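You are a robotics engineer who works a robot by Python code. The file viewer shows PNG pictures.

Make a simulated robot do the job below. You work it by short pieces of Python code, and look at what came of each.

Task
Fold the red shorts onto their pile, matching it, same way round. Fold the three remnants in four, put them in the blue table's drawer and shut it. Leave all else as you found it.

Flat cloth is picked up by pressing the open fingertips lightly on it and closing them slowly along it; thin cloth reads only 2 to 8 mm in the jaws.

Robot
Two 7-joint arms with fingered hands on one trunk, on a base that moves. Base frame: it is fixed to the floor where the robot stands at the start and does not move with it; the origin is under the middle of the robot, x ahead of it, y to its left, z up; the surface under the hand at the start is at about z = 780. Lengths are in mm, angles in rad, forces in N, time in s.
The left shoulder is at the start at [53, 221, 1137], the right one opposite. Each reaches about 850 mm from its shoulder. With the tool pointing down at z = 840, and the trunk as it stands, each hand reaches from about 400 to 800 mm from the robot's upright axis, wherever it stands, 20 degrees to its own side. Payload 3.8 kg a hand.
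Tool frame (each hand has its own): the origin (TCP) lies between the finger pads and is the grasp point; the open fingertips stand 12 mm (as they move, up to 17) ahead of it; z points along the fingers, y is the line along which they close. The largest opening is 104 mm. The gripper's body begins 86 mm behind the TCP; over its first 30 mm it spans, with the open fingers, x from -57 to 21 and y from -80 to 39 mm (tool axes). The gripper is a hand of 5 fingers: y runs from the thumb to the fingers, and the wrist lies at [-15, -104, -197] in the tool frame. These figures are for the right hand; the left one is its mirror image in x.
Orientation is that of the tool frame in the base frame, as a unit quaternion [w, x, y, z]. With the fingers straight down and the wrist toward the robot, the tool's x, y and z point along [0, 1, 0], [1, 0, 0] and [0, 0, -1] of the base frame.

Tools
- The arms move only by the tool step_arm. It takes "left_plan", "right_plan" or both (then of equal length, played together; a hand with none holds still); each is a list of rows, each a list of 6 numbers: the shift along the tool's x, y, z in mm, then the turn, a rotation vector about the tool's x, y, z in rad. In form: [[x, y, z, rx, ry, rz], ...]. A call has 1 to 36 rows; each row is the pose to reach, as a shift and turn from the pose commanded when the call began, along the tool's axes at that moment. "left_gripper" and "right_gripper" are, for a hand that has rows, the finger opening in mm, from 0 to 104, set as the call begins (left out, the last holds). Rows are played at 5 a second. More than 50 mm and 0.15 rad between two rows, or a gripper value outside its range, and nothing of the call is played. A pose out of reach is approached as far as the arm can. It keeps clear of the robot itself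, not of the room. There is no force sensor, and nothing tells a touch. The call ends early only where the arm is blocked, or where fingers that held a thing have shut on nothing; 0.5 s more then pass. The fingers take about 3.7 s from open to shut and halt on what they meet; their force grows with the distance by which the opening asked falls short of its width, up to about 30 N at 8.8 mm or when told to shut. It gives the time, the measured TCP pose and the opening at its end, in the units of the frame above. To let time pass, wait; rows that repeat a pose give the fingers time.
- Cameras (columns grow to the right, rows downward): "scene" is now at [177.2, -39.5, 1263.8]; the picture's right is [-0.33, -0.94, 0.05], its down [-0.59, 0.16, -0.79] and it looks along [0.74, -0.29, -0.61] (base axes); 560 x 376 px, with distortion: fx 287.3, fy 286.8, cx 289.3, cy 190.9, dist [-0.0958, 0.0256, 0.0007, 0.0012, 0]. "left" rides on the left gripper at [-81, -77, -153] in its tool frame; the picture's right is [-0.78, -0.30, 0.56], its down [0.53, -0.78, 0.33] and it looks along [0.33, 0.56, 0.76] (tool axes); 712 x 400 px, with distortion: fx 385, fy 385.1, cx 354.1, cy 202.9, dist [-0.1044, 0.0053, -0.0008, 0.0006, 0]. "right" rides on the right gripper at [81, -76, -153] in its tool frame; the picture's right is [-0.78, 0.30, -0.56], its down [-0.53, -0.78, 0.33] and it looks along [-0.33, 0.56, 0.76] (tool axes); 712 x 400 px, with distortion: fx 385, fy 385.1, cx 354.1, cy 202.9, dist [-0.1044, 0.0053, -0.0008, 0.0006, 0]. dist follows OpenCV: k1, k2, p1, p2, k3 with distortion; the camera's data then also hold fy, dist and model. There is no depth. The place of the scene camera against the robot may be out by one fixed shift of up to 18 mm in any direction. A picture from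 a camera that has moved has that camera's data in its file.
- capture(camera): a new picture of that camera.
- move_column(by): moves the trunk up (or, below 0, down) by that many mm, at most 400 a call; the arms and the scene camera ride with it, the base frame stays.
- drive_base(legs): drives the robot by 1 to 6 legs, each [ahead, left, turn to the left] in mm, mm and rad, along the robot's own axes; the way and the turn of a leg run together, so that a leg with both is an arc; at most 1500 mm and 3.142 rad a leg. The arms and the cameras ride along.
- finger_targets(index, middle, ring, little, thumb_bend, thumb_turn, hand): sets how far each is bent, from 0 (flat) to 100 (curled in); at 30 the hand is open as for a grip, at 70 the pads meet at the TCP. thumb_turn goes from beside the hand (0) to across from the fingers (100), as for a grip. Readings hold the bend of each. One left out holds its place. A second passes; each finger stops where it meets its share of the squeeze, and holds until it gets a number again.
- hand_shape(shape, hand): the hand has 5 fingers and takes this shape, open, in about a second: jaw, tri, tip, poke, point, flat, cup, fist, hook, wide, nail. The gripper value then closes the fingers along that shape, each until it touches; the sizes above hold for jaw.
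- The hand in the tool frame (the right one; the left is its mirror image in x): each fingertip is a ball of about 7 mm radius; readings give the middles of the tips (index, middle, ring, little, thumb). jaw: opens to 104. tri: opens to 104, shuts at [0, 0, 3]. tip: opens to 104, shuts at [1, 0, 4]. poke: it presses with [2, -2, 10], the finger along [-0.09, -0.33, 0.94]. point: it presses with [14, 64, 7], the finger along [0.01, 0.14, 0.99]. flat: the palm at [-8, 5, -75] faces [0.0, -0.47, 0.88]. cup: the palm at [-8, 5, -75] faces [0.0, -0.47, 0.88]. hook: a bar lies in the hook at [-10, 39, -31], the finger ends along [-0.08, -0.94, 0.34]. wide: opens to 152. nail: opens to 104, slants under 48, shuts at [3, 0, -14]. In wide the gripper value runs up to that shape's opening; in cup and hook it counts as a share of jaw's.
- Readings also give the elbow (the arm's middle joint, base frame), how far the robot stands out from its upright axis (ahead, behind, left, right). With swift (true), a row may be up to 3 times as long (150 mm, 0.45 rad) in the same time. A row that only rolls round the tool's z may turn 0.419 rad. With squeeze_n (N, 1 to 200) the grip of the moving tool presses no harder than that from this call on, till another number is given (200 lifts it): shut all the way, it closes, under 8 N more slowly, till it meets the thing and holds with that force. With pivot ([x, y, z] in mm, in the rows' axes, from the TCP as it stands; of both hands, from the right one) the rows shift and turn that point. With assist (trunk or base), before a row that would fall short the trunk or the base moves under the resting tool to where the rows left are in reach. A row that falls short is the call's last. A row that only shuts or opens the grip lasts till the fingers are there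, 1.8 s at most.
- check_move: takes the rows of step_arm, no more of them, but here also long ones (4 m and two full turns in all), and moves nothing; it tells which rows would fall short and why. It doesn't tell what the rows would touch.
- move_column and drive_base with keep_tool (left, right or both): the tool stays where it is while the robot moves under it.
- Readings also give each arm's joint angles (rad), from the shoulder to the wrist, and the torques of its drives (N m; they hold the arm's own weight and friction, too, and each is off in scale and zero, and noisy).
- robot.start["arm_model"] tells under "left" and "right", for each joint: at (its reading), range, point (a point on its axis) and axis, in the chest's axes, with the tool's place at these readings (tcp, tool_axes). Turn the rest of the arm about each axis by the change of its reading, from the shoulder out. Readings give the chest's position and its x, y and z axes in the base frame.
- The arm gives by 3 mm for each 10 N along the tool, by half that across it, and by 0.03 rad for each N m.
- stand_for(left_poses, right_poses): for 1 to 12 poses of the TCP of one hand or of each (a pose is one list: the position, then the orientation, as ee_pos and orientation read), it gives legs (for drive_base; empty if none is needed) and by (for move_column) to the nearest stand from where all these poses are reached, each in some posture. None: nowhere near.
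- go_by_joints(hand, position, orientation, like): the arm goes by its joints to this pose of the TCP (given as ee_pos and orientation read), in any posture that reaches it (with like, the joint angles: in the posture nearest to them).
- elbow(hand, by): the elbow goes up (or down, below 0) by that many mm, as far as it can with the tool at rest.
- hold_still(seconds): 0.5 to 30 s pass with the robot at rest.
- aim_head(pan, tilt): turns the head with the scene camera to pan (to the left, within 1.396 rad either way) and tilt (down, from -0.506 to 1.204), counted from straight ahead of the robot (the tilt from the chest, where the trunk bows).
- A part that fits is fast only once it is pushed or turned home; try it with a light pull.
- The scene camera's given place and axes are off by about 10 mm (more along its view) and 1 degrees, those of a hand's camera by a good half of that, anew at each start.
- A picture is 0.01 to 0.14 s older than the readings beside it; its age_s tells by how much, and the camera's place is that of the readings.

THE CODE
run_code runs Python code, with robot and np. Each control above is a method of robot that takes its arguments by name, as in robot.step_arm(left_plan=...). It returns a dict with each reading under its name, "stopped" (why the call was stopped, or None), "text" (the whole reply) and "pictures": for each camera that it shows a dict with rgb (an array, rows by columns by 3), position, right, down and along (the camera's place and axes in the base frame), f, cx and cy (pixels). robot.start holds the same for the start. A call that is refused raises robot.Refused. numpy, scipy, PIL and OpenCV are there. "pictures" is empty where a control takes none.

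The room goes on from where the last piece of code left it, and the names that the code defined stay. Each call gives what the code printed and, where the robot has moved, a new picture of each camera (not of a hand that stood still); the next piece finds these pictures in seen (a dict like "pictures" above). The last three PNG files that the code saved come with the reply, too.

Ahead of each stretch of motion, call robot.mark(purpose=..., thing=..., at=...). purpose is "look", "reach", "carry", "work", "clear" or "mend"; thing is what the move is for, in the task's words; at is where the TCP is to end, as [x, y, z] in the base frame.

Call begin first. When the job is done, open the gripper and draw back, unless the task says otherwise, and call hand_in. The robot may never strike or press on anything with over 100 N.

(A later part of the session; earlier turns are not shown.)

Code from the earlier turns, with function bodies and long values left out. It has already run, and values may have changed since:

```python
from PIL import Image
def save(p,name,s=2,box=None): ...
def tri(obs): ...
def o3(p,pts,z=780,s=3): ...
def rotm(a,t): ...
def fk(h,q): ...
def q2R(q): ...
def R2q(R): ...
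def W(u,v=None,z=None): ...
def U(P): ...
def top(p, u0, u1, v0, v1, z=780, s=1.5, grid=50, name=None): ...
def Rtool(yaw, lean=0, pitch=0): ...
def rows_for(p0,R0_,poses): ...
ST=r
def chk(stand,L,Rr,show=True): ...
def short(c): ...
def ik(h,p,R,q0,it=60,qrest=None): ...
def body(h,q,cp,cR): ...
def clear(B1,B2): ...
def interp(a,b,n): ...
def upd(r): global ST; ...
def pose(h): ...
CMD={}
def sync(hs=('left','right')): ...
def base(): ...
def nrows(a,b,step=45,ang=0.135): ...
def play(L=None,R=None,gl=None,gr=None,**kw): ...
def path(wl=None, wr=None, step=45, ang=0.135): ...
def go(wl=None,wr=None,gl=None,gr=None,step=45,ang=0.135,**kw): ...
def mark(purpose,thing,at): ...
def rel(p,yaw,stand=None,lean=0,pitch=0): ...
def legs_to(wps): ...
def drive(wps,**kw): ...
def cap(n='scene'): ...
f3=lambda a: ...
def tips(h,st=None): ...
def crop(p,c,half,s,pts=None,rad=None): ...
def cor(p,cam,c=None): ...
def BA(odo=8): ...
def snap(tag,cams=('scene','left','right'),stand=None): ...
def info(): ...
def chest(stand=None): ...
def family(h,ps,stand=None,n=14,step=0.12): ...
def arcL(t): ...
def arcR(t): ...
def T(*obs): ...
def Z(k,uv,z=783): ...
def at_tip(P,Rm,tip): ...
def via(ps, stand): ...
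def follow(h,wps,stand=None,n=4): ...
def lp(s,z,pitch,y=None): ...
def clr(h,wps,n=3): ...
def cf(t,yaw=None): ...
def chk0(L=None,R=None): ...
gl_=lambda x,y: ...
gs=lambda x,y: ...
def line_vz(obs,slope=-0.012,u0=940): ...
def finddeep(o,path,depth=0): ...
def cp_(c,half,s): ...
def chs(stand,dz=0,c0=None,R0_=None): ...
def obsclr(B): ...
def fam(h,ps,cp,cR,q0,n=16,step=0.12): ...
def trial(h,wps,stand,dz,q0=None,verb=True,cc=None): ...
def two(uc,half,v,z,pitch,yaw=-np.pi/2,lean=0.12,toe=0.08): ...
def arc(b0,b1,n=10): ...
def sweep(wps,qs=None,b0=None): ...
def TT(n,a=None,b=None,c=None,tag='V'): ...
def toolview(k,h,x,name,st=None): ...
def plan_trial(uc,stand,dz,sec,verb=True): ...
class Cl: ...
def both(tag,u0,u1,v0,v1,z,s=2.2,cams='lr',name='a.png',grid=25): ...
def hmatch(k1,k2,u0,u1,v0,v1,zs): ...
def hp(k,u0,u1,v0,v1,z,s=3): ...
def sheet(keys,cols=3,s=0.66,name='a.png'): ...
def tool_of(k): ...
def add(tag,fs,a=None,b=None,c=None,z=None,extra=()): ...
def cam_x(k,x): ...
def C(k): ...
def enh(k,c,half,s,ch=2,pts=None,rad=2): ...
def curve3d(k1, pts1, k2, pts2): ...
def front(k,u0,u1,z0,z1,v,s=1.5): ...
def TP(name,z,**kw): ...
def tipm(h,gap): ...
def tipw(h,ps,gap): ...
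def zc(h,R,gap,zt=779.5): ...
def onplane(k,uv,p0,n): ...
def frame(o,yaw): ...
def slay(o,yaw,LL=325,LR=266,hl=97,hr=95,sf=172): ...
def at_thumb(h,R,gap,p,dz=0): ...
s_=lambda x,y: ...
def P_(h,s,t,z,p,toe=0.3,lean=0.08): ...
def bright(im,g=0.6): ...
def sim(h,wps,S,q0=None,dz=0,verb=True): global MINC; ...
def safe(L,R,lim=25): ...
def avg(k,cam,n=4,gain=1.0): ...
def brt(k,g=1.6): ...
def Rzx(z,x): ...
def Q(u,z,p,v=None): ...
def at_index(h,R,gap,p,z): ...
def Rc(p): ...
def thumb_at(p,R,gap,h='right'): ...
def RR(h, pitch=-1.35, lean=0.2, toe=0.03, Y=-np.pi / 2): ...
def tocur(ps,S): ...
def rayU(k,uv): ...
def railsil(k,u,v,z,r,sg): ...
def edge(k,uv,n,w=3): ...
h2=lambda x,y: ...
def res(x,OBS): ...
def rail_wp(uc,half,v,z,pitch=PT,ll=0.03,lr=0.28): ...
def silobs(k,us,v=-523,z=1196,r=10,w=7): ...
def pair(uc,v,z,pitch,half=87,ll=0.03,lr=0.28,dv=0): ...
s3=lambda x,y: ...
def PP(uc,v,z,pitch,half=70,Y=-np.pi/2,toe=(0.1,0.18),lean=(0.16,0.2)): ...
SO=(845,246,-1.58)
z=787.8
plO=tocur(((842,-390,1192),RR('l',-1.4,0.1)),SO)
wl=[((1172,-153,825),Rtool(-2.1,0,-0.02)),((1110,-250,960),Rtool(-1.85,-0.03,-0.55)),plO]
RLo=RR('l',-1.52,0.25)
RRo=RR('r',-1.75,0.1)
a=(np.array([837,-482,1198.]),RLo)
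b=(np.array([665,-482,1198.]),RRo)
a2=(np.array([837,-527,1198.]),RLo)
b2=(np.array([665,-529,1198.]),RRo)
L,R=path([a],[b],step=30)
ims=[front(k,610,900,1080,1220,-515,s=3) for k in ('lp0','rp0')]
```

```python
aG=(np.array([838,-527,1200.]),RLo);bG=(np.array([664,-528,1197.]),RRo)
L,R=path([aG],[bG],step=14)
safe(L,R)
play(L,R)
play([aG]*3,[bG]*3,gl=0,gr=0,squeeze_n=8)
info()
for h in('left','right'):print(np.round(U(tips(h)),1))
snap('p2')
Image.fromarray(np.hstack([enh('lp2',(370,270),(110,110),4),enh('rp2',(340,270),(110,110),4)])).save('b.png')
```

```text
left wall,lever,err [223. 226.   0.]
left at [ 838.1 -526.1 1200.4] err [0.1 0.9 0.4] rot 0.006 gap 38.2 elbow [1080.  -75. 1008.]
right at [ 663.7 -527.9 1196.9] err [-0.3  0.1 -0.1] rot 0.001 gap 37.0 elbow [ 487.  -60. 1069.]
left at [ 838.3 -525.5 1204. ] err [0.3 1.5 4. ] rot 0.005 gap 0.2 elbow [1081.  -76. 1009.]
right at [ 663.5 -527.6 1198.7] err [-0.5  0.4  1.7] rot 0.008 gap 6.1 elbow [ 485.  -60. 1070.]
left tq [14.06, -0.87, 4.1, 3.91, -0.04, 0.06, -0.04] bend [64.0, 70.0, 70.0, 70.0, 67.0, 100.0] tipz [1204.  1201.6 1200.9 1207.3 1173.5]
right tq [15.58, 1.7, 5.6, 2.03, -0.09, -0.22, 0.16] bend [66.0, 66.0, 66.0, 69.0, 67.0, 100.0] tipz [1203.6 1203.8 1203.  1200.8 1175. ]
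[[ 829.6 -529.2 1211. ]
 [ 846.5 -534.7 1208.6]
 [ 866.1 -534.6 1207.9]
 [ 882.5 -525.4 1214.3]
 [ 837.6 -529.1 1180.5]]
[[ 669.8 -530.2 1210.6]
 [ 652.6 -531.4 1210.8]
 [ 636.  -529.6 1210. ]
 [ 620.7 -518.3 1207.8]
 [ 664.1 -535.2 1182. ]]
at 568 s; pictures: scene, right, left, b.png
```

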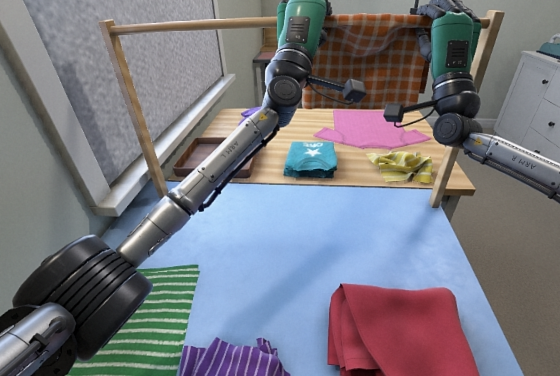

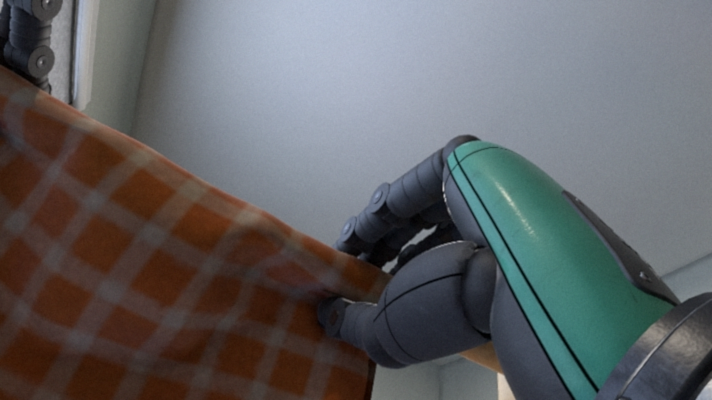

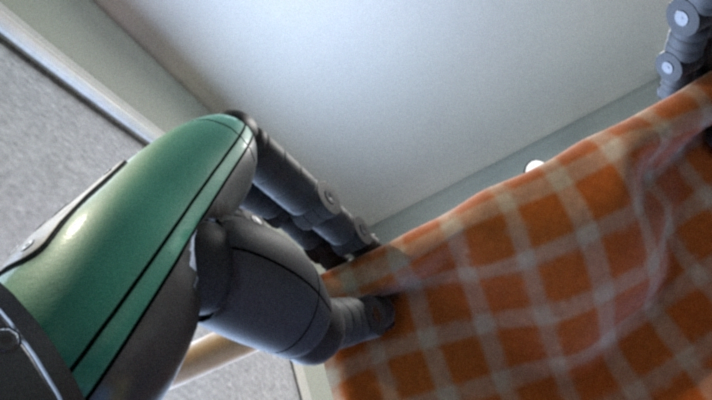

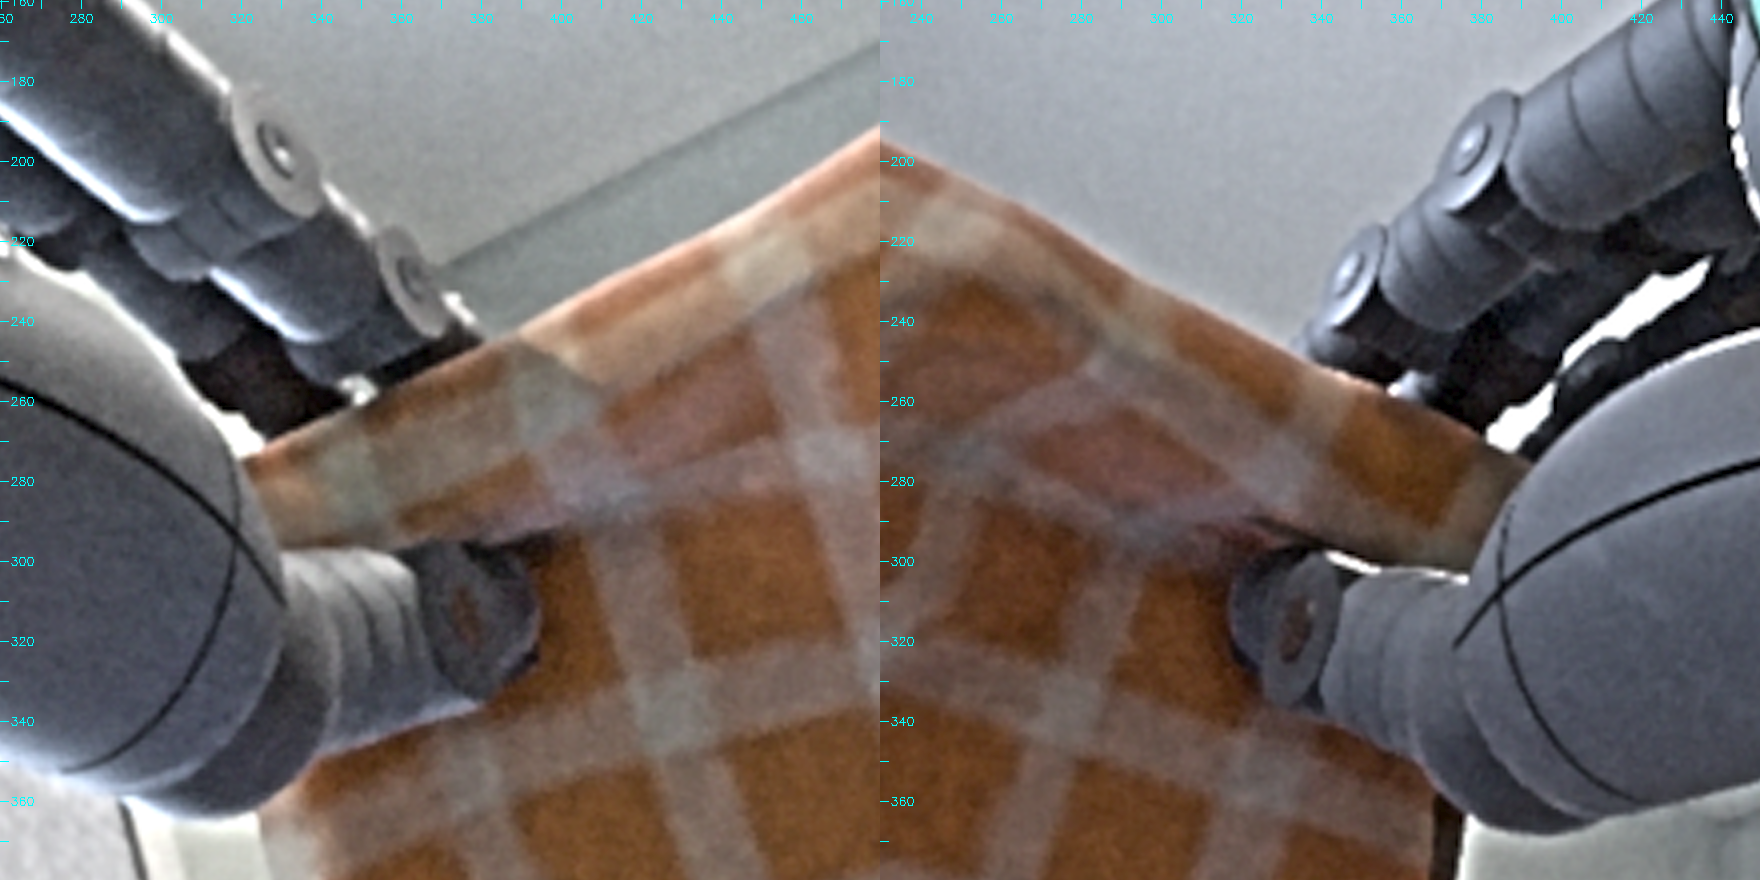

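```python
L=[(aG[0]+[0,3*i,min(i,3)*1.2],aG[1]) for i in range(1,11)]
R=[(bG[0]+[0,3*i,min(i,4)*0.2],bG[1]) for i in range(1,11)]
mark('work','orange remnant',R[-1][0])
play(L,R)
info()
snap('p3')
save(C('sp3'),'s.png',4,(270,0,520,140))
Image.fromarray(np.hstack([enh('lp3',(370,270),(110,110),4),enh('rp3',(340,270),(110,110),4)])).save('b.png')
```

```text
left at [ 837.8 -497.  1204.3] err [-0.2  0.   0.7] rot 0.005 gap 0.0 elbow [1100.  -66.  996.]
right at [ 663.5 -498.9 1197.4] err [-0.5 -0.9 -0.4] rot 0.003 gap 4.5 elbow [ 462.  -43. 1063.]
left tq [16.52, -1.31, 6.4, 4.94, -0.55, -0.14, 0.02] bend [71.0, 71.0, 72.0, 70.0, 67.0, 100.0] tipz [1195.9 1197.2 1198.  1207.6 1182.9]
right tq [16.68, 2.15, 7.48, 2.4, -0.4, -0.62, 0.0] bend [71.0, 71.0, 71.0, 70.0, 67.0, 100.0] tipz [1195.7 1196.3 1194.6 1198.3 1183. ]
at 571 s; pictures: scene, right, left, s.png, b.png
```

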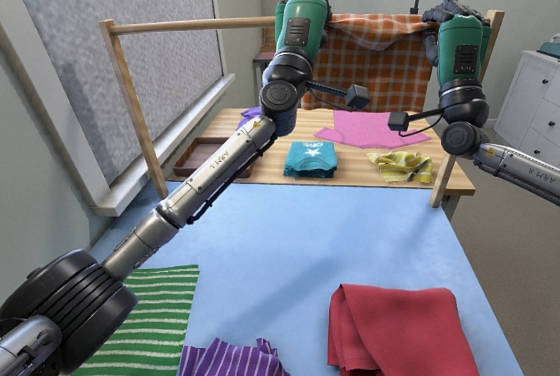

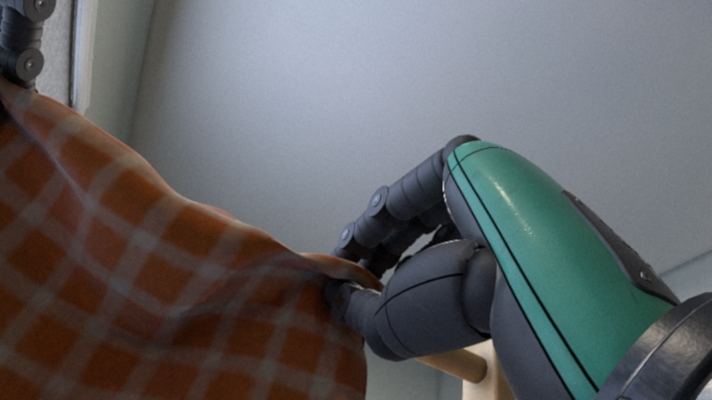

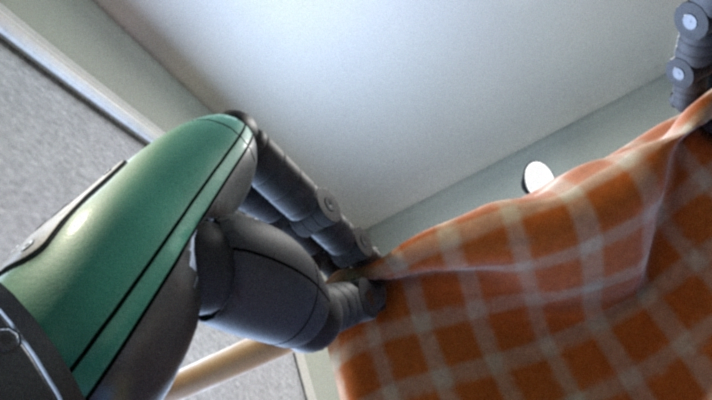

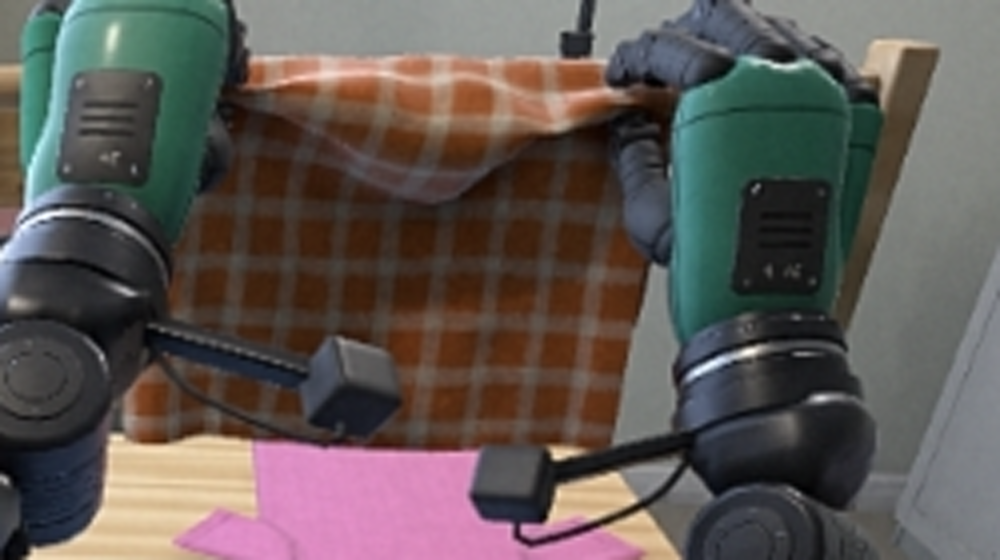

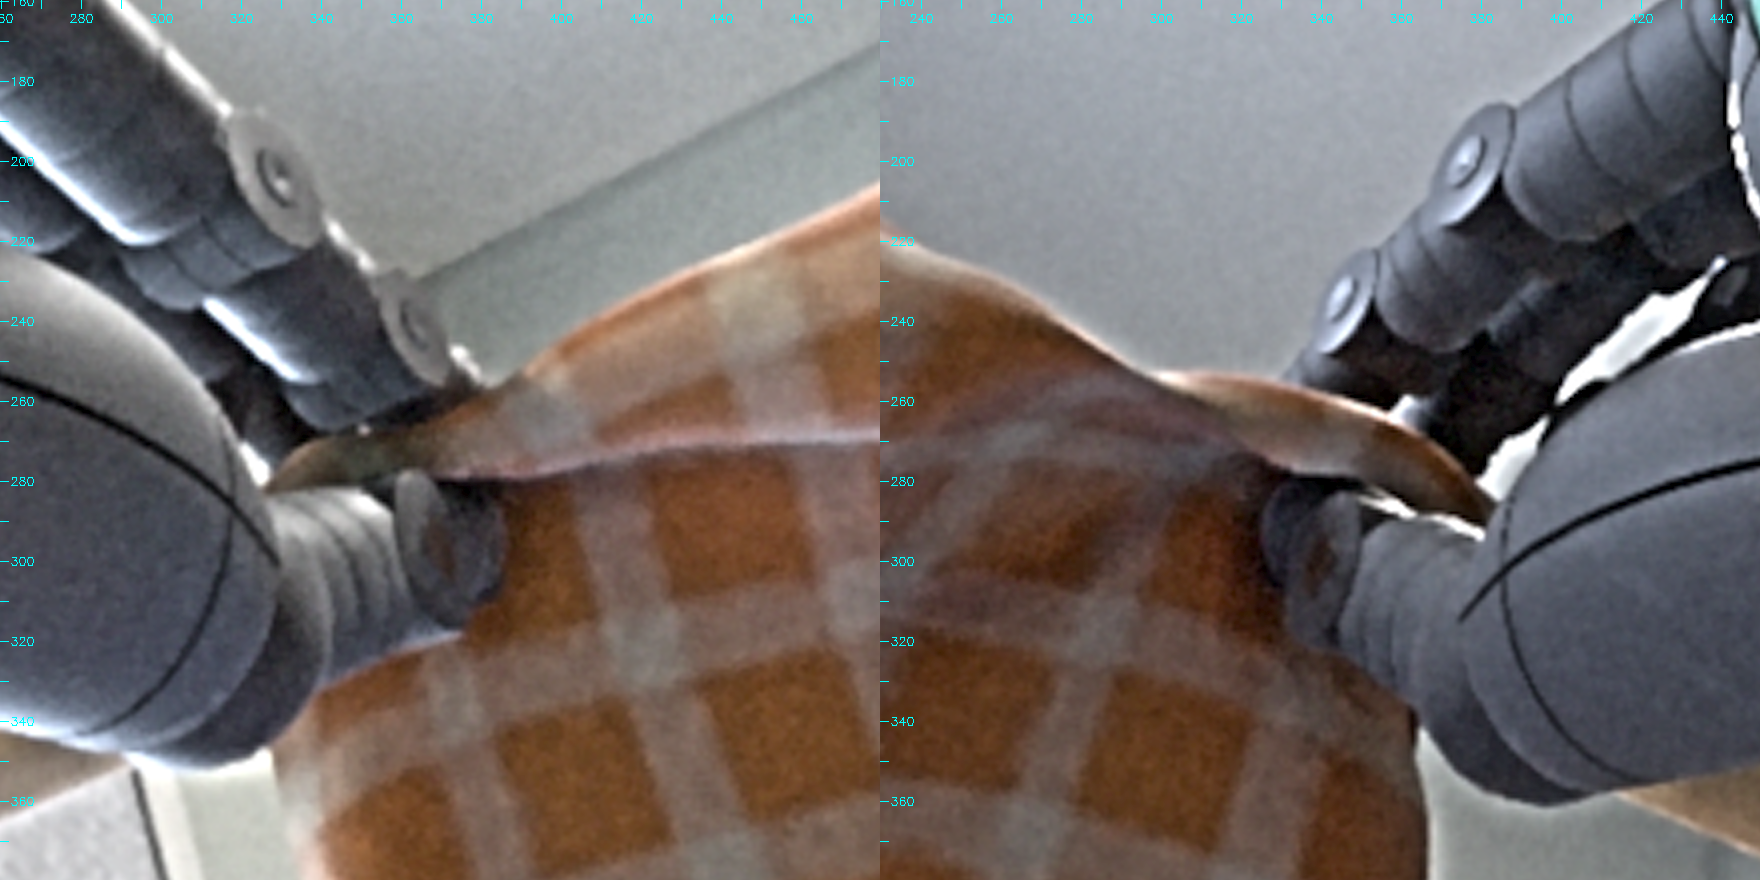

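```python
def pairO(uc,v,z,pl,pr,half=88,ll=0.22,lr=0.16): return (np.array([uc+half,v,z],float),RR('l',pl,ll)),(np.array([uc-half,v,z],float),RR('r',pr,lr))
ws=[pairO(752,-470,1235,-1.45,-1.6,87,0.24,0.12),pairO(756,-425,1290,-1.3,-1.35),pairO(765,-385,1320,-1.1,-1.1),pairO(800,-362,1290,-1.0,-1.0),pairO(900,-375,1200,-0.92,-0.92,ll=0.2,lr=0.2)]
wl=[w[0] for w in ws];wr=[w[1] for w in ws]
sim('left',wl,None);sim('right',wr,None)
L,R=path(wl,wr,step=[14,18,18,20,28]);print(len(L))
safe(L,R)
mark('carry','orange remnant',wr[-1][0])
play(L,R,gl=0,gr=0,squeeze_n=12)
snap('p4')
save(C('sp4'),'s.png',3,(130,0,510,260))
```

```text
l [ 839. -470. 1235.] e 0 elb [1118.  -69. 1008.] wall 188 lever 217 axis 342 low 936 [ 1.18  0.27 -0.79  1.55 -0.81 -0.57  1.42]
  l [ 844. -425. 1290.] e 0 elb [1145.  -82. 1059.] wall 161 lever 214 axis 370 low 987 [ 1.36  0.37 -0.84  1.75 -0.26 -0.86  1.07]
  l [ 853. -385. 1320.] e 0 elb [1154.  -89. 1104.] wall 152 lever 219 axis 360 low 1032 [ 1.52  0.4  -0.81  1.83  0.13 -1.13  0.87]
  l [ 888. -362. 1290.] e 0 elb [1189.  -73. 1093.] wall 117 lever 200 axis 346 low 1021 [ 1.47  0.52 -0.76  1.97  0.27 -1.22  0.84]
  l [ 988. -375. 1200.] e 0 elb [1270.   -2. 1055.] wall 36 lever 101 axis 393 low 983 [ 1.18  0.86 -0.65  2.09  0.38 -1.    0.84]
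  r [ 665. -470. 1235.] e 0 elb [ 427.  -21. 1081.] wall 619 lever 671 axis 420 low 1009 [ 1.41  0.8  -1.2   1.62 -1.06 -0.77  2.15]
  r [ 668. -425. 1290.] e 0 elb [ 393.    6. 1137.] wall 626 lever 671 axis 436 low 1065 [ 1.66  0.97 -1.23  1.87 -0.27 -0.7   1.63]
  r [ 677. -385. 1320.] e 0 elb [ 388.   20. 1188.] wall 617 lever 671 axis 404 low 1089 [ 1.95  1.   -1.31  1.94  0.41 -0.83  1.22]
  r [ 712. -362. 1290.] e 0 elb [ 396.   11. 1193.] wall 582 lever 671 axis 368 low 1089 [ 1.97  0.96 -1.33  2.03  0.48 -0.98  1.22]
  r [ 812. -375. 1200.] e 0 elb [ 452.  -46. 1175.] wall 489 lever 595 axis 355 low 1089 [ 1.85  0.7  -1.42  1.98  0.28 -1.1   1.38]
19
left wall,lever,err [ 35. 101.   0.]
left at [ 987.8 -375.  1200. ] err [-0.2 -0.   0. ] rot 0.004 gap 0.0 elbow [1267.   -4. 1051.]
right at [ 811.3 -374.6 1199.7] err [-0.7  0.4 -0.3] rot 0.002 gap 0.0 elbow [ 451.  -46. 1175.]
at 576 s; pictures: scene, right, left, s.png
```

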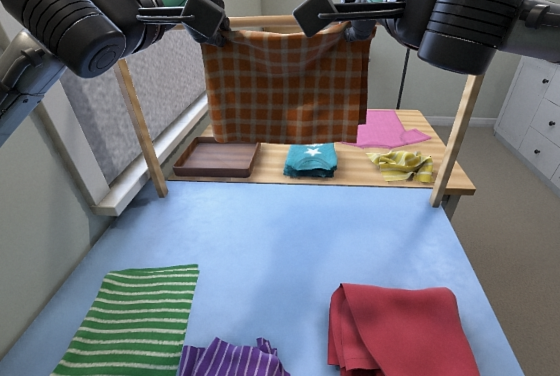

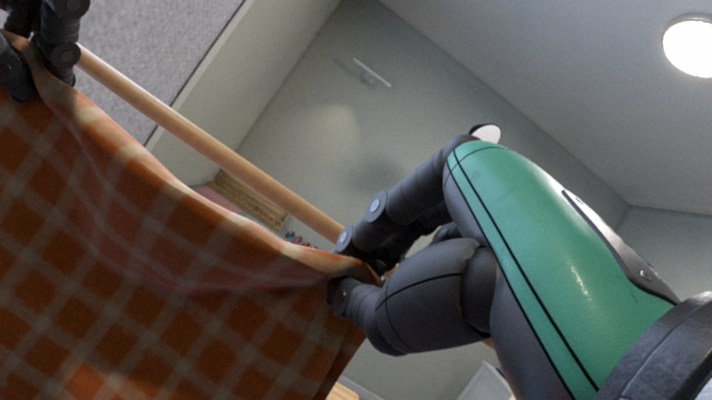

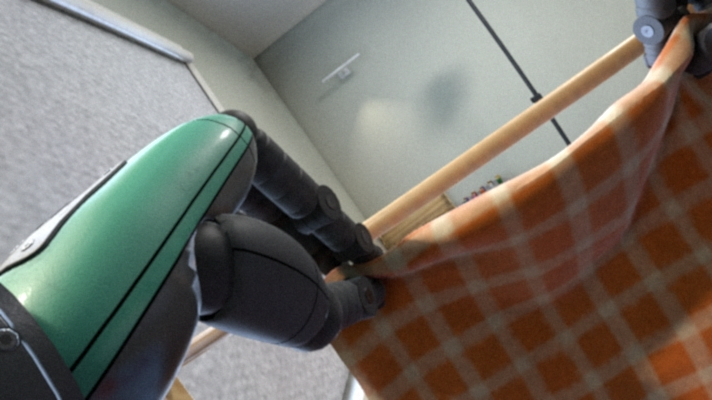

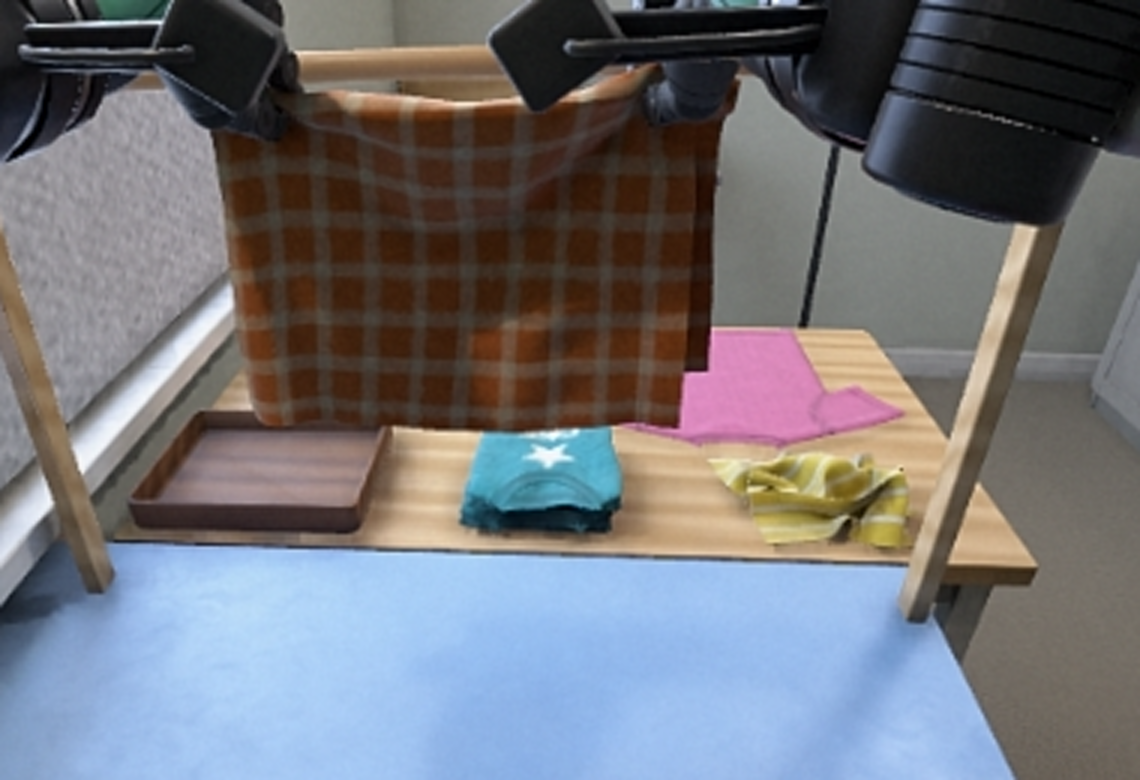

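```python
s3=lambda x,y:(130+(x+.5)/3-.5,(y+.5)/3-.5)
for nm,uv in [('front R',s3(681,427)),('front mid',s3(470,429)),('front L',s3(255,420)),('back R',s3(708,370)),('top R',s3(738,85)),('top L',s3(212,132))]:
    print(nm,[onplane('sp4',uv,(0,v,0),np.array([0,1.,0])).ravel() for v in (-365,-380,-395)])
mark('carry','orange remnant',CMD['right'][0])
upd(robot.elbow(hand='left',by=-120));print(U(ST['left_elbow']),np.round(ST['left_joint angles'],2),pose('left')[0])
snap('p5')
Image.fromarray(enh('sp5',(290,85),(100,75),7)).save('c.png')
```

```text
front R [array([ 785.8, -365. , 1029.9]), array([ 783.2, -380. , 1022.1]), array([ 780.7, -395. , 1014.4])]
front mid [array([ 902.1, -365. , 1026.5]), array([ 903.6, -380. , 1018.6]), array([ 905.2, -395. , 1010.7])]
front L [array([1025.3, -365. , 1031. ]), array([1031.1, -380. , 1023.3]), array([1036.9, -395. , 1015.6])]
back R [array([ 775.3, -365. , 1063.8]), array([ 772.4, -380. , 1057.2]), array([ 769.5, -395. , 1050.7])]
top R [array([ 778.4, -365. , 1200.3]), array([ 775.5, -380. , 1198.5]), array([ 772.7, -395. , 1196.7])]
top L [array([1020.3, -365. , 1184.1]), array([1025.9, -380. , 1181.7]), array([1031.5, -395. , 1179.3])]
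[1059.74  -26.19  936.  ] [ 0.86  0.   -0.04  2.09  0.16 -1.24 -0.03] [ 988.05 -374.67 1200.3 ]
at 578 s; pictures: scene, c.png
```

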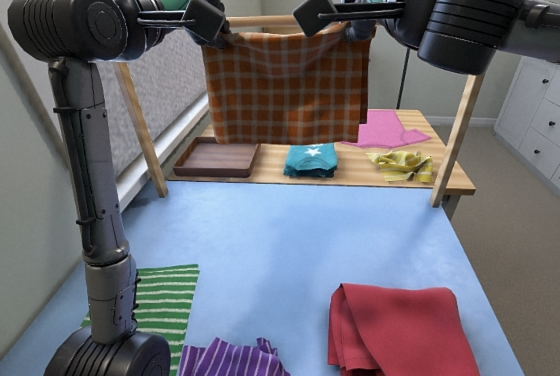

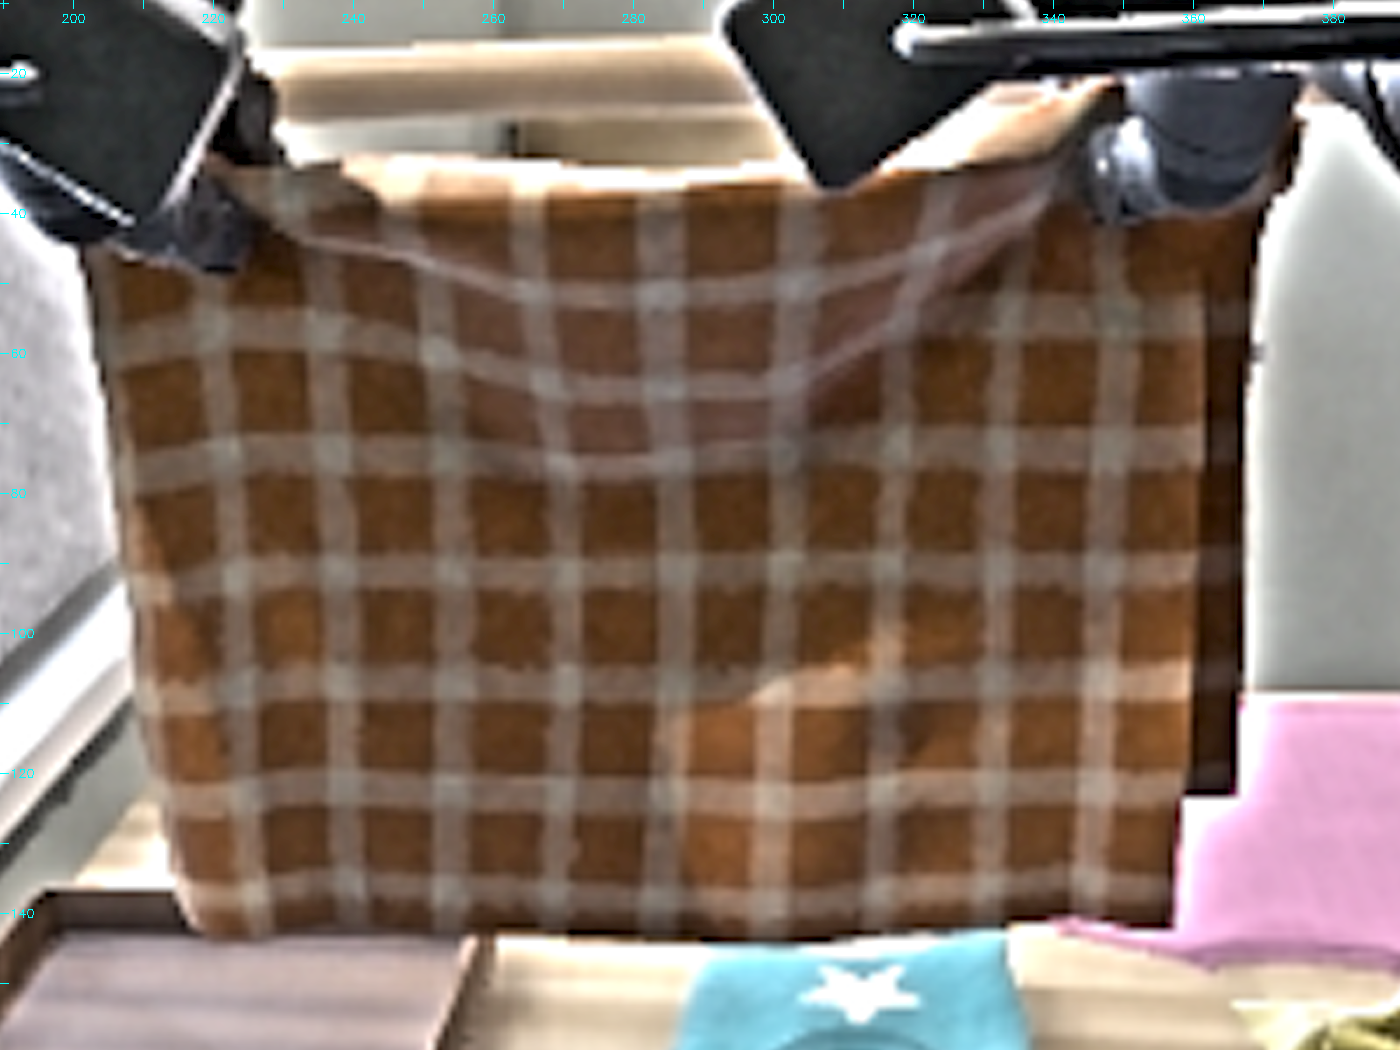

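```python
UC=960
pq=lambda uc,v,z,p:pairO(uc,v,z,p,p,half=89,ll=0.18,lr=0.2)
ws=[pq(945,-420,1110,-0.88),pq(UC,-498,992,-0.8),pq(UC,-492,968,-0.8),pq(UC,-410,885,-0.62),pq(UC,-340,814,-0.45),pq(UC,-318,805,-0.4)]
wl=[w[0] for w in ws];wr=[w[1] for w in ws]
sim('left',wl,None);sim('right',wr,None)
L,R=path(wl,wr,step=[30,28,13,20,20,11]);print(len(L))
safe(L,R)
mark('work','orange remnant',wr[-1][0])
play(L,R)
snap('p6')
ims=[top(brt(k+'p6',1.2),800,1130,-520,-230,z=783,s=1.9,grid=20) for k in 'slr']
Image.fromarray(np.hstack(ims)).save('a.png')
```

```text
l [1034. -420. 1110.] e 0 elb [1083.    8.  906.] wall 223 lever 215 axis 262 low 834 [ 0.71  0.07  0.04  1.96  0.29 -1.   -0.13]
  l [1049. -498.  992.] e 0 elb [1093.    6.  909.] wall 213 lever 210 axis 271 low 837 [ 0.72  0.11  0.02  1.54  0.4  -0.7  -0.27]
  l [1049. -492.  968.] e 0 elb [1094.   18.  900.] wall 212 lever 208 axis 263 low 828 [ 0.67  0.11  0.02  1.55  0.42 -0.65 -0.29]
  l [1049. -410.  885.] e 0 elb [1094.   90.  863.] wall 212 lever 203 axis 221 low 791 [ 0.39  0.11  0.04  1.8   0.36 -0.8  -0.24]
  l [1049. -340.  814.] e 0 elb [1093.  149.  848.] wall 213 lever 203 axis 194 low 776 [ 0.18  0.1   0.05  1.93  0.31 -0.88 -0.21]
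  l [1049. -318.  805.] e 0 elb [1093.  164.  847.] wall 213 lever 203 axis 189 low 775 [ 0.13  0.1   0.05  1.98  0.3  -0.94 -0.2 ]
  r [ 856. -420. 1110.] e 0 elb [ 498.  -75. 1138.] wall 445 lever 566 axis 392 low 1066 [ 1.72  0.52 -1.52  1.77  0.09 -1.04  1.48]
  r [ 871. -498.  992.] e 0 elb [ 555.  -91. 1092.] wall 429 lever 598 axis 367 low 980 [ 1.56  0.32 -1.59  1.32 -0.06 -0.8   1.59]
  r [ 871. -492.  968.] e 0 elb [ 554.  -88. 1079.] wall 429 lever 593 axis 366 low 956 [ 1.52  0.32 -1.6   1.33 -0.12 -0.8   1.64]
  r [ 871. -410.  885.] e 0 elb [ 529.  -75. 1057.] wall 427 lever 542 axis 374 low 886 [ 1.44  0.41 -1.66  1.58 -0.03 -0.97  1.6 ]
  r [ 871. -340.  814.] e 0 elb [ 520.  -64. 1035.] wall 423 lever 510 axis 350 low 816 [ 1.36  0.44 -1.72  1.71  0.04 -1.07  1.6 ]
  r [ 871. -318.  805.] e 0 elb [ 517.  -62. 1033.] wall 422 lever 499 axis 335 low 806 [ 1.35  0.45 -1.72  1.76  0.07 -1.11  1.58]
26
left wall,lever,err [212. 203.   0.]
left at [1049.1 -318.   805.5] err [0.1 0.  0.5] rot 0.004 gap 0.0 elbow [1154.  162.  860.]
right at [ 869.9 -318.5  804.9] err [-1.1 -0.5 -0.1] rot 0.005 gap 0.0 elbow [ 516.  -62. 1033.]
at 584 s; pictures: scene, right, left, a.png
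```

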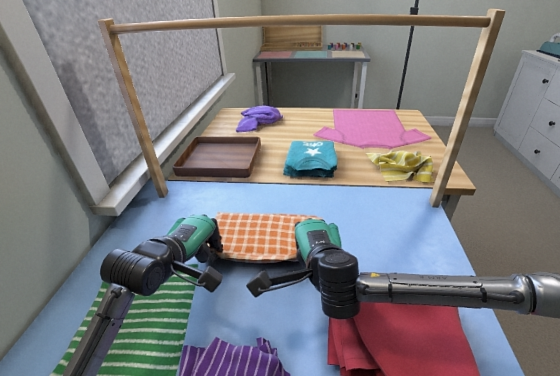

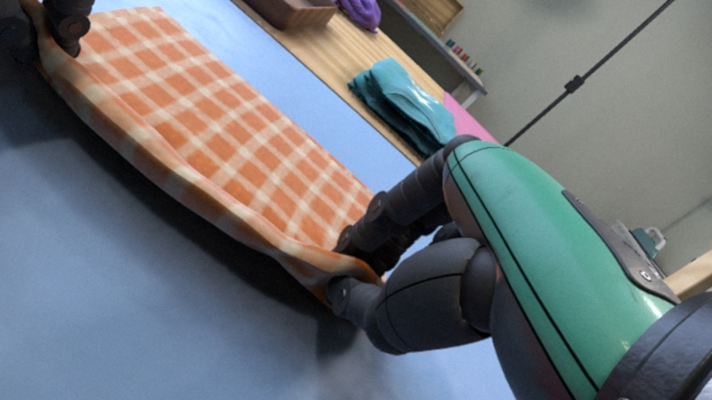

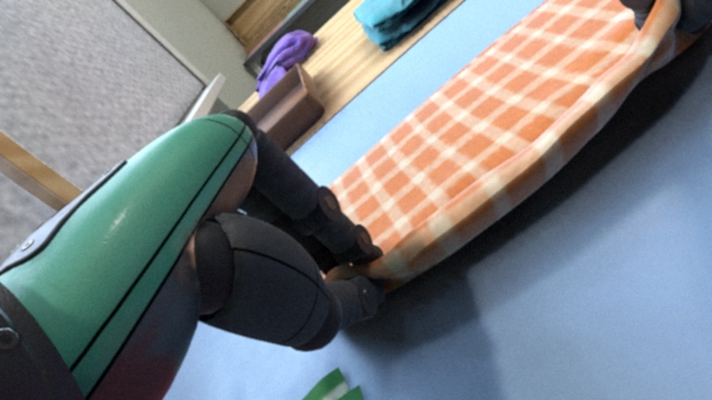

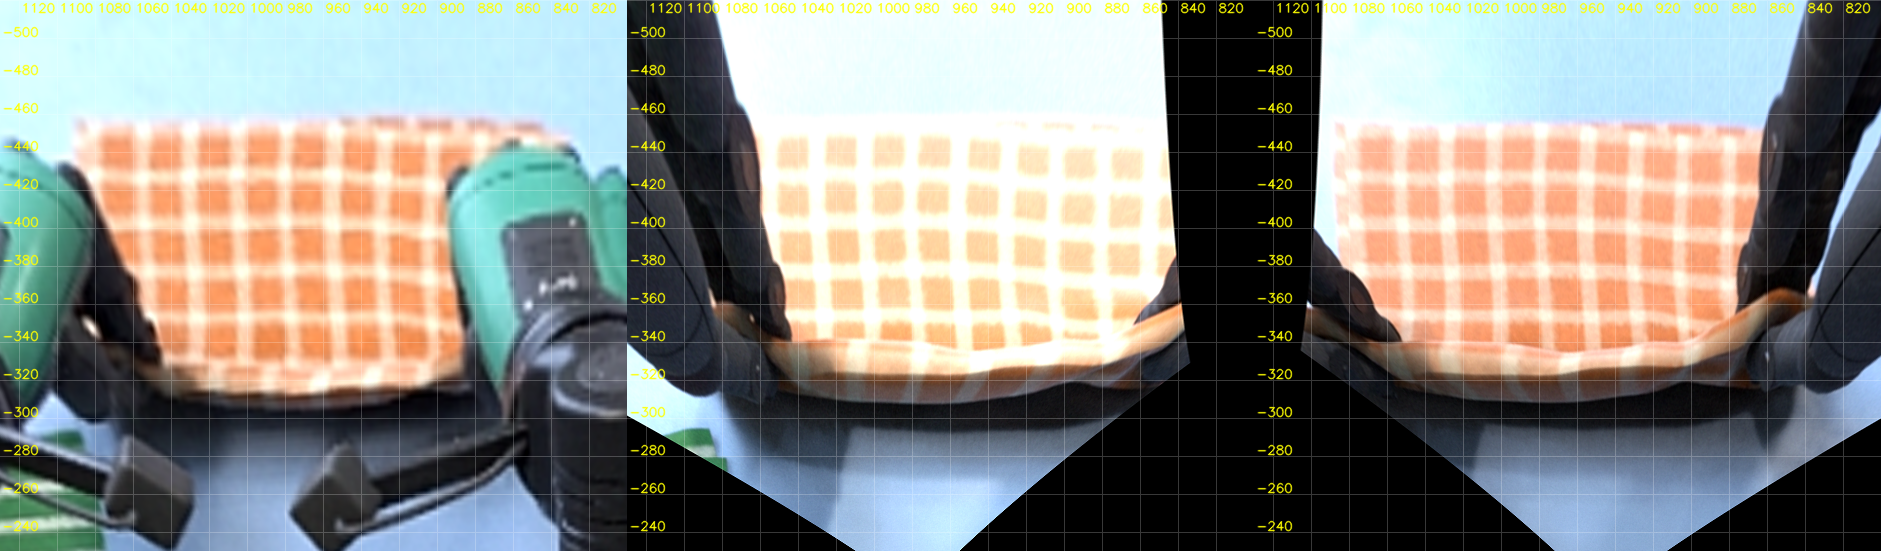

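```python
ws=[pq(UC,v-73,z,p) for v,z,p in [(-243,803,-0.36),(-240,803,-0.32),(-236,802,-0.28),(-231,801,-0.24),(-225,801,-0.2),(-218,803,-0.16),(-213,815,-0.14),(-215,840,-0.14),(-224,875,-0.14)]]
L=[w[0] for w in ws];R=[w[1] for w in ws]
safe(L,R)
mark('clear','orange remnant',R[-1][0])
play(L,R,gl=30,gr=30)
snap('p7')
ims=[top(brt(k+'p7',1.0),800,1130,-500,-230,z=783,s=1.9,grid=20) for k in 'slr']
Image.fromarray(np.hstack(ims)).save('a.png')
```

```text
left wall,lever,err [142. 149.   0.]
left at [1049.2 -297.2  875.4] err [ 0.2 -0.2  0.4] rot 0.003 gap 29.3 elbow [1161.   95.  877.]
right at [ 870.6 -297.4  874.5] err [-0.4 -0.4 -0.5] rot 0.004 gap 30.9 elbow [ 515.  -77. 1084.]
at 586 s; pictures: scene, right, left, a.png
```

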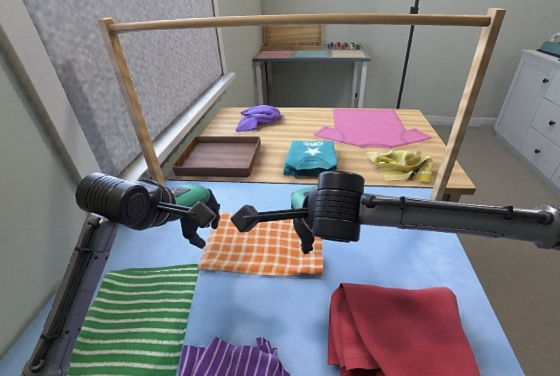

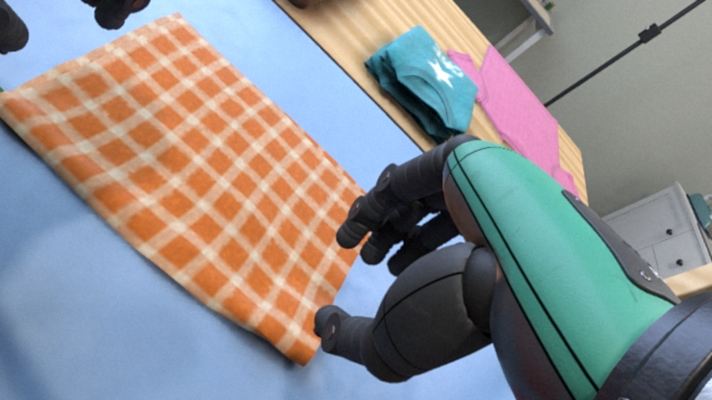

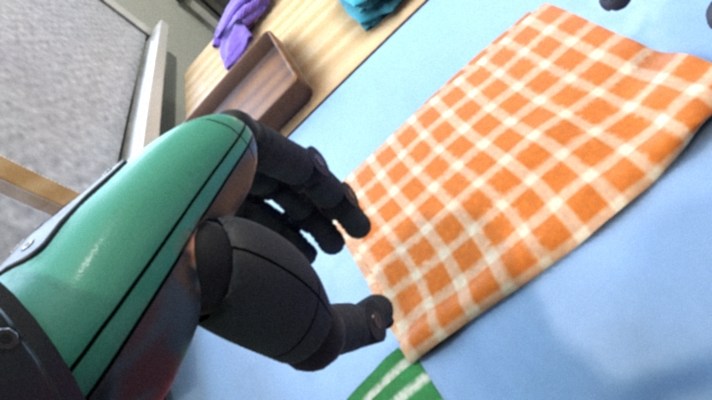

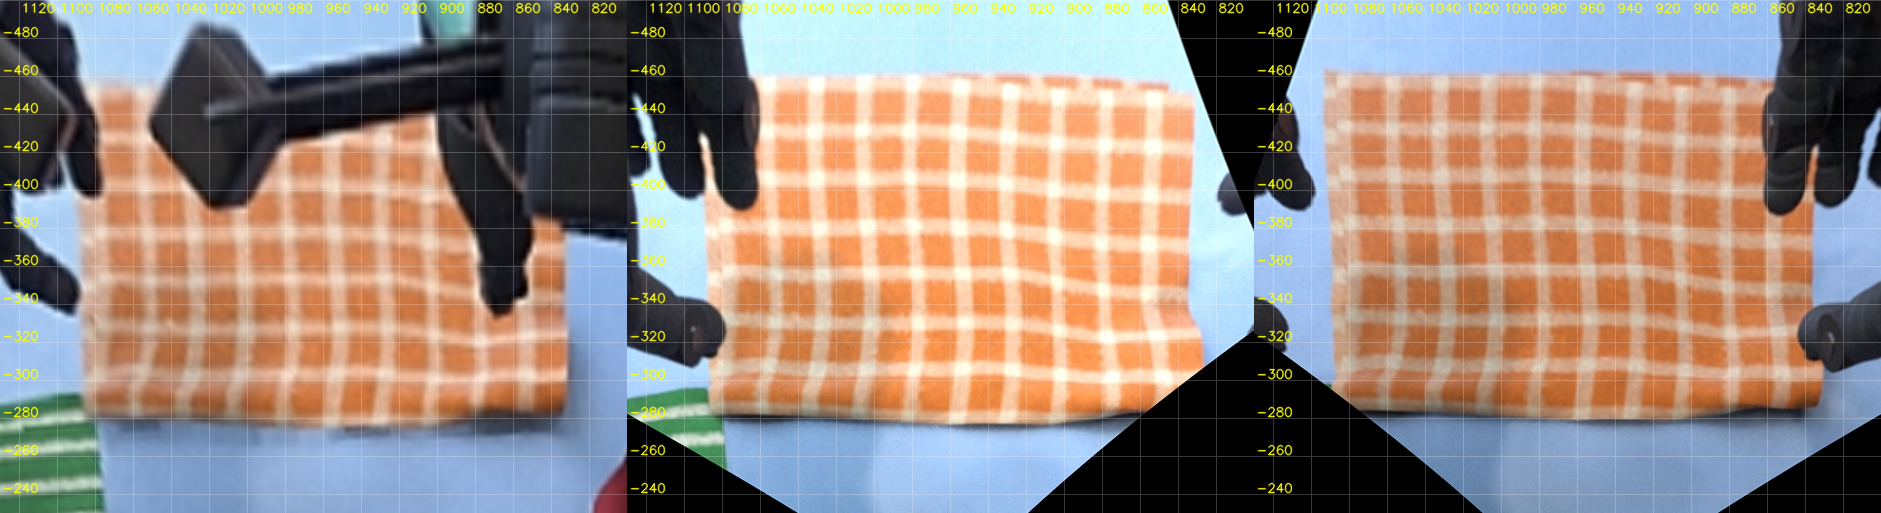

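```python
Rr0=Rtool(-1.57,0,-0.012);pc=np.array([964,-369,789.3])
wl=[((1110,-230,915),Rtool(-1.65,-0.05,-0.4)),((1130,-170,930),Rtool(-1.55,0,-0.7))]
wr=[((905,-325,875),Rtool(-1.42,0,-0.1)),((958,-365,845),Rtool(-1.55,0,-0.02)),(pc+[0,0,18],Rr0),(pc,Rr0)]
L,R=path(wl,wr,step=[20,16,12,6]);print(len(L))
sim('left',wl,None);sim('right',wr,None);safe(L,R)
mark('reach','orange remnant',pc)
play(L,R,gl=27,gr=100)
info()
z=787.7
wr=[((963,-370,z),Rtool(-1.56,0,-0.012)),((950,-378,z),Rtool(-1.15,0,-0.012)),((948,-372,z),Rtool(-0.4,0,-0.012)),((952,-345,z),Rtool(0.08,0,-0.012))]
L,R=path(None,wr,step=16,ang=0.11);print(len(R),chk0(None,R))
mark('work','orange remnant',(952,-290,z))
play(None,R)
info()
snap('p8',('scene','right'))
ims=[top(brt(k+'p8',1.0),790,1130,-510,-110,z=783,s=2,grid=20) for k in 'sr']
Image.fromarray(np.hstack(ims)).save('a.png')
```

```text
17
  l [1110. -230.  915.] e 0 elb [1170.  209.  865.] wall 136 lever 143 axis 257 low 793 [-0.04  0.35  0.26  2.43  0.47 -1.22  0.09]
  l [1130. -170.  930.] e 75 elb [1148.  348.  907.] wall 152 lever 145 axis 251 low 835 [-0.56  0.25  0.39  2.48  0.4  -0.58  0.08]
  r [ 905. -325.  875.] e 0 elb [ 563.  -92. 1085.] wall 375 lever 490 axis 363 low 870 [ 1.54  0.29 -1.58  1.6   0.68 -1.25  1.3 ]
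  r [ 958. -365.  845.] e 0 elb [ 657.  -93. 1075.] wall 309 lever 496 axis 311 low 838 [ 1.51 -0.03 -1.57  1.1   0.74 -1.22  1.26]
  r [ 964. -369.  807.] e 0 elb [ 676.  -86. 1060.] wall 301 lever 500 axis 295 low 801 [ 1.45 -0.1  -1.6   0.98  0.72 -1.16  1.27]
  r [ 964. -369.  789.] e 0 elb [ 681.  -83. 1052.] wall 301 lever 502 axis 290 low 783 [ 1.43 -0.12 -1.62  0.94  0.7  -1.12  1.28]
left wall,lever,err [58. 37. 77.]
Traceback (most recent call last):
  File "code283", line 5, in <module>
    sim('left',wl,None);sim('right',wr,None);safe(L,R)
                                             ~~~~^^^^^
  File "code199", line 16, in safe
    c=chk0(L,R);assert c=='OK',c
                       ^^^^^^^
AssertionError: left: row 7, 8, 9, 10, 11, 12, 13, 14, 15, 16, 17 (row 7: joint 4 at its end (1 is at the shoulder); short by 8.0 mm and 0.035 rad; the last pose is in reac
at 586 s; pictures: scene
```

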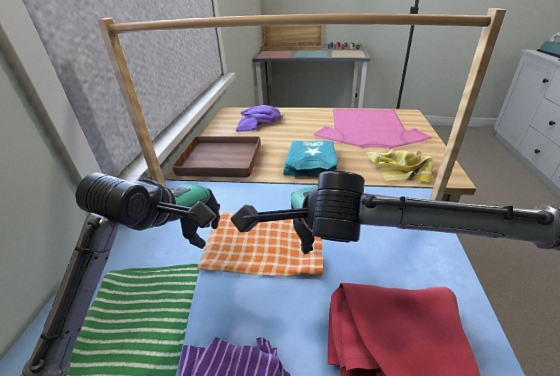

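```python
wl=[((1110,-295,895),Rtool(-1.65,-0.05,-0.35)),((1175,-290,900),Rtool(-1.55,0,-0.6))]
wr=[((905,-325,875),Rtool(-1.42,0,-0.1)),((958,-365,845),Rtool(-1.55,0,-0.02)),(pc+[0,0,18],Rr0),(pc,Rr0)]
L,R=path(wl,wr,step=[26,26,16,7]);print(len(L))
sim('left',wl,None);safe(L,R)
mark('reach','orange remnant',pc)
play(L,R,gl=27,gr=100)
info()
z=787.7
wr=[((963,-370,z),Rtool(-1.56,0,-0.012)),((950,-378,z),Rtool(-1.15,0,-0.012)),((948,-372,z),Rtool(-0.4,0,-0.012)),((952,-345,z),Rtool(0.08,0,-0.012))]
L,R=path(None,wr,step=16,ang=0.11);print(len(R),chk0(None,R))
mark('work','orange remnant',(952,-290,z))
play(None,R)
info()
snap('p8',('scene','right'))
ims=[top(brt(k+'p8',1.0),790,1130,-510,-110,z=783,s=2,grid=20) for k in 'sr']
Image.fromarray(np.hstack(ims)).save('a.png')
```

```text
12
  l [1110. -295.  895.] e 0 elb [1171.  146.  868.] wall 135 lever 141 axis 270 low 796 [ 0.19  0.37  0.13  2.17  0.43 -1.22  0.08]
  l [1175. -290.  900.] e 0 elb [1166.  205.  863.] wall 134 lever 148 axis 252 low 791 [-0.02  0.33  0.3   2.21  0.43 -0.85 -0.01]
left wall,lever,err [134. 142.   0.]
left at [1175.1 -289.6  900.1] err [0.1 0.4 0.1] rot 0.003 gap 27.8 elbow [1167.  206.  864.]
right at [ 963.8 -369.2  788.9] err [-0.2 -0.2 -0.4] rot 0.005 gap 96.2 elbow [ 680.  -81. 1050.]
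left tq [6.79, 3.2, 3.5, 6.16, -0.03, 0.99, 0.05] bend [60.0, 60.0, 60.0, 60.0, 59.0, 100.0] tipz [901.4 900.8 905.4 916.4 878.6]
right tq [16.58, -2.09, 5.39, 2.13, -0.8, 0.28, 0.11] bend [33.0, 32.0, 31.0, 33.0, 33.0, 97.0] tipz [779.8 778.3 781.3 799.4 779.5]
17 OK
right at [ 952.  -343.9  787.4] err [ 0.   1.1 -0.3] rot 0.004 gap 92.0 elbow [ 729.  -71. 1067.]
left tq [6.54, 3.11, 3.55, 6.18, 0.1, 0.89, 0.04] bend [60.0, 60.0, 60.0, 60.0, 59.0, 100.0] tipz [901.3 900.7 905.3 916.3 878.5]
right tq [17.25, -1.8, 2.01, 2.44, 0.35, -0.05, 0.06] bend [33.0, 32.0, 31.0, 33.0, 36.0, 98.0] tipz [778.3 776.8 779.9 798.4 778.3]
at 593 s; pictures: scene, right, left, a.png
```

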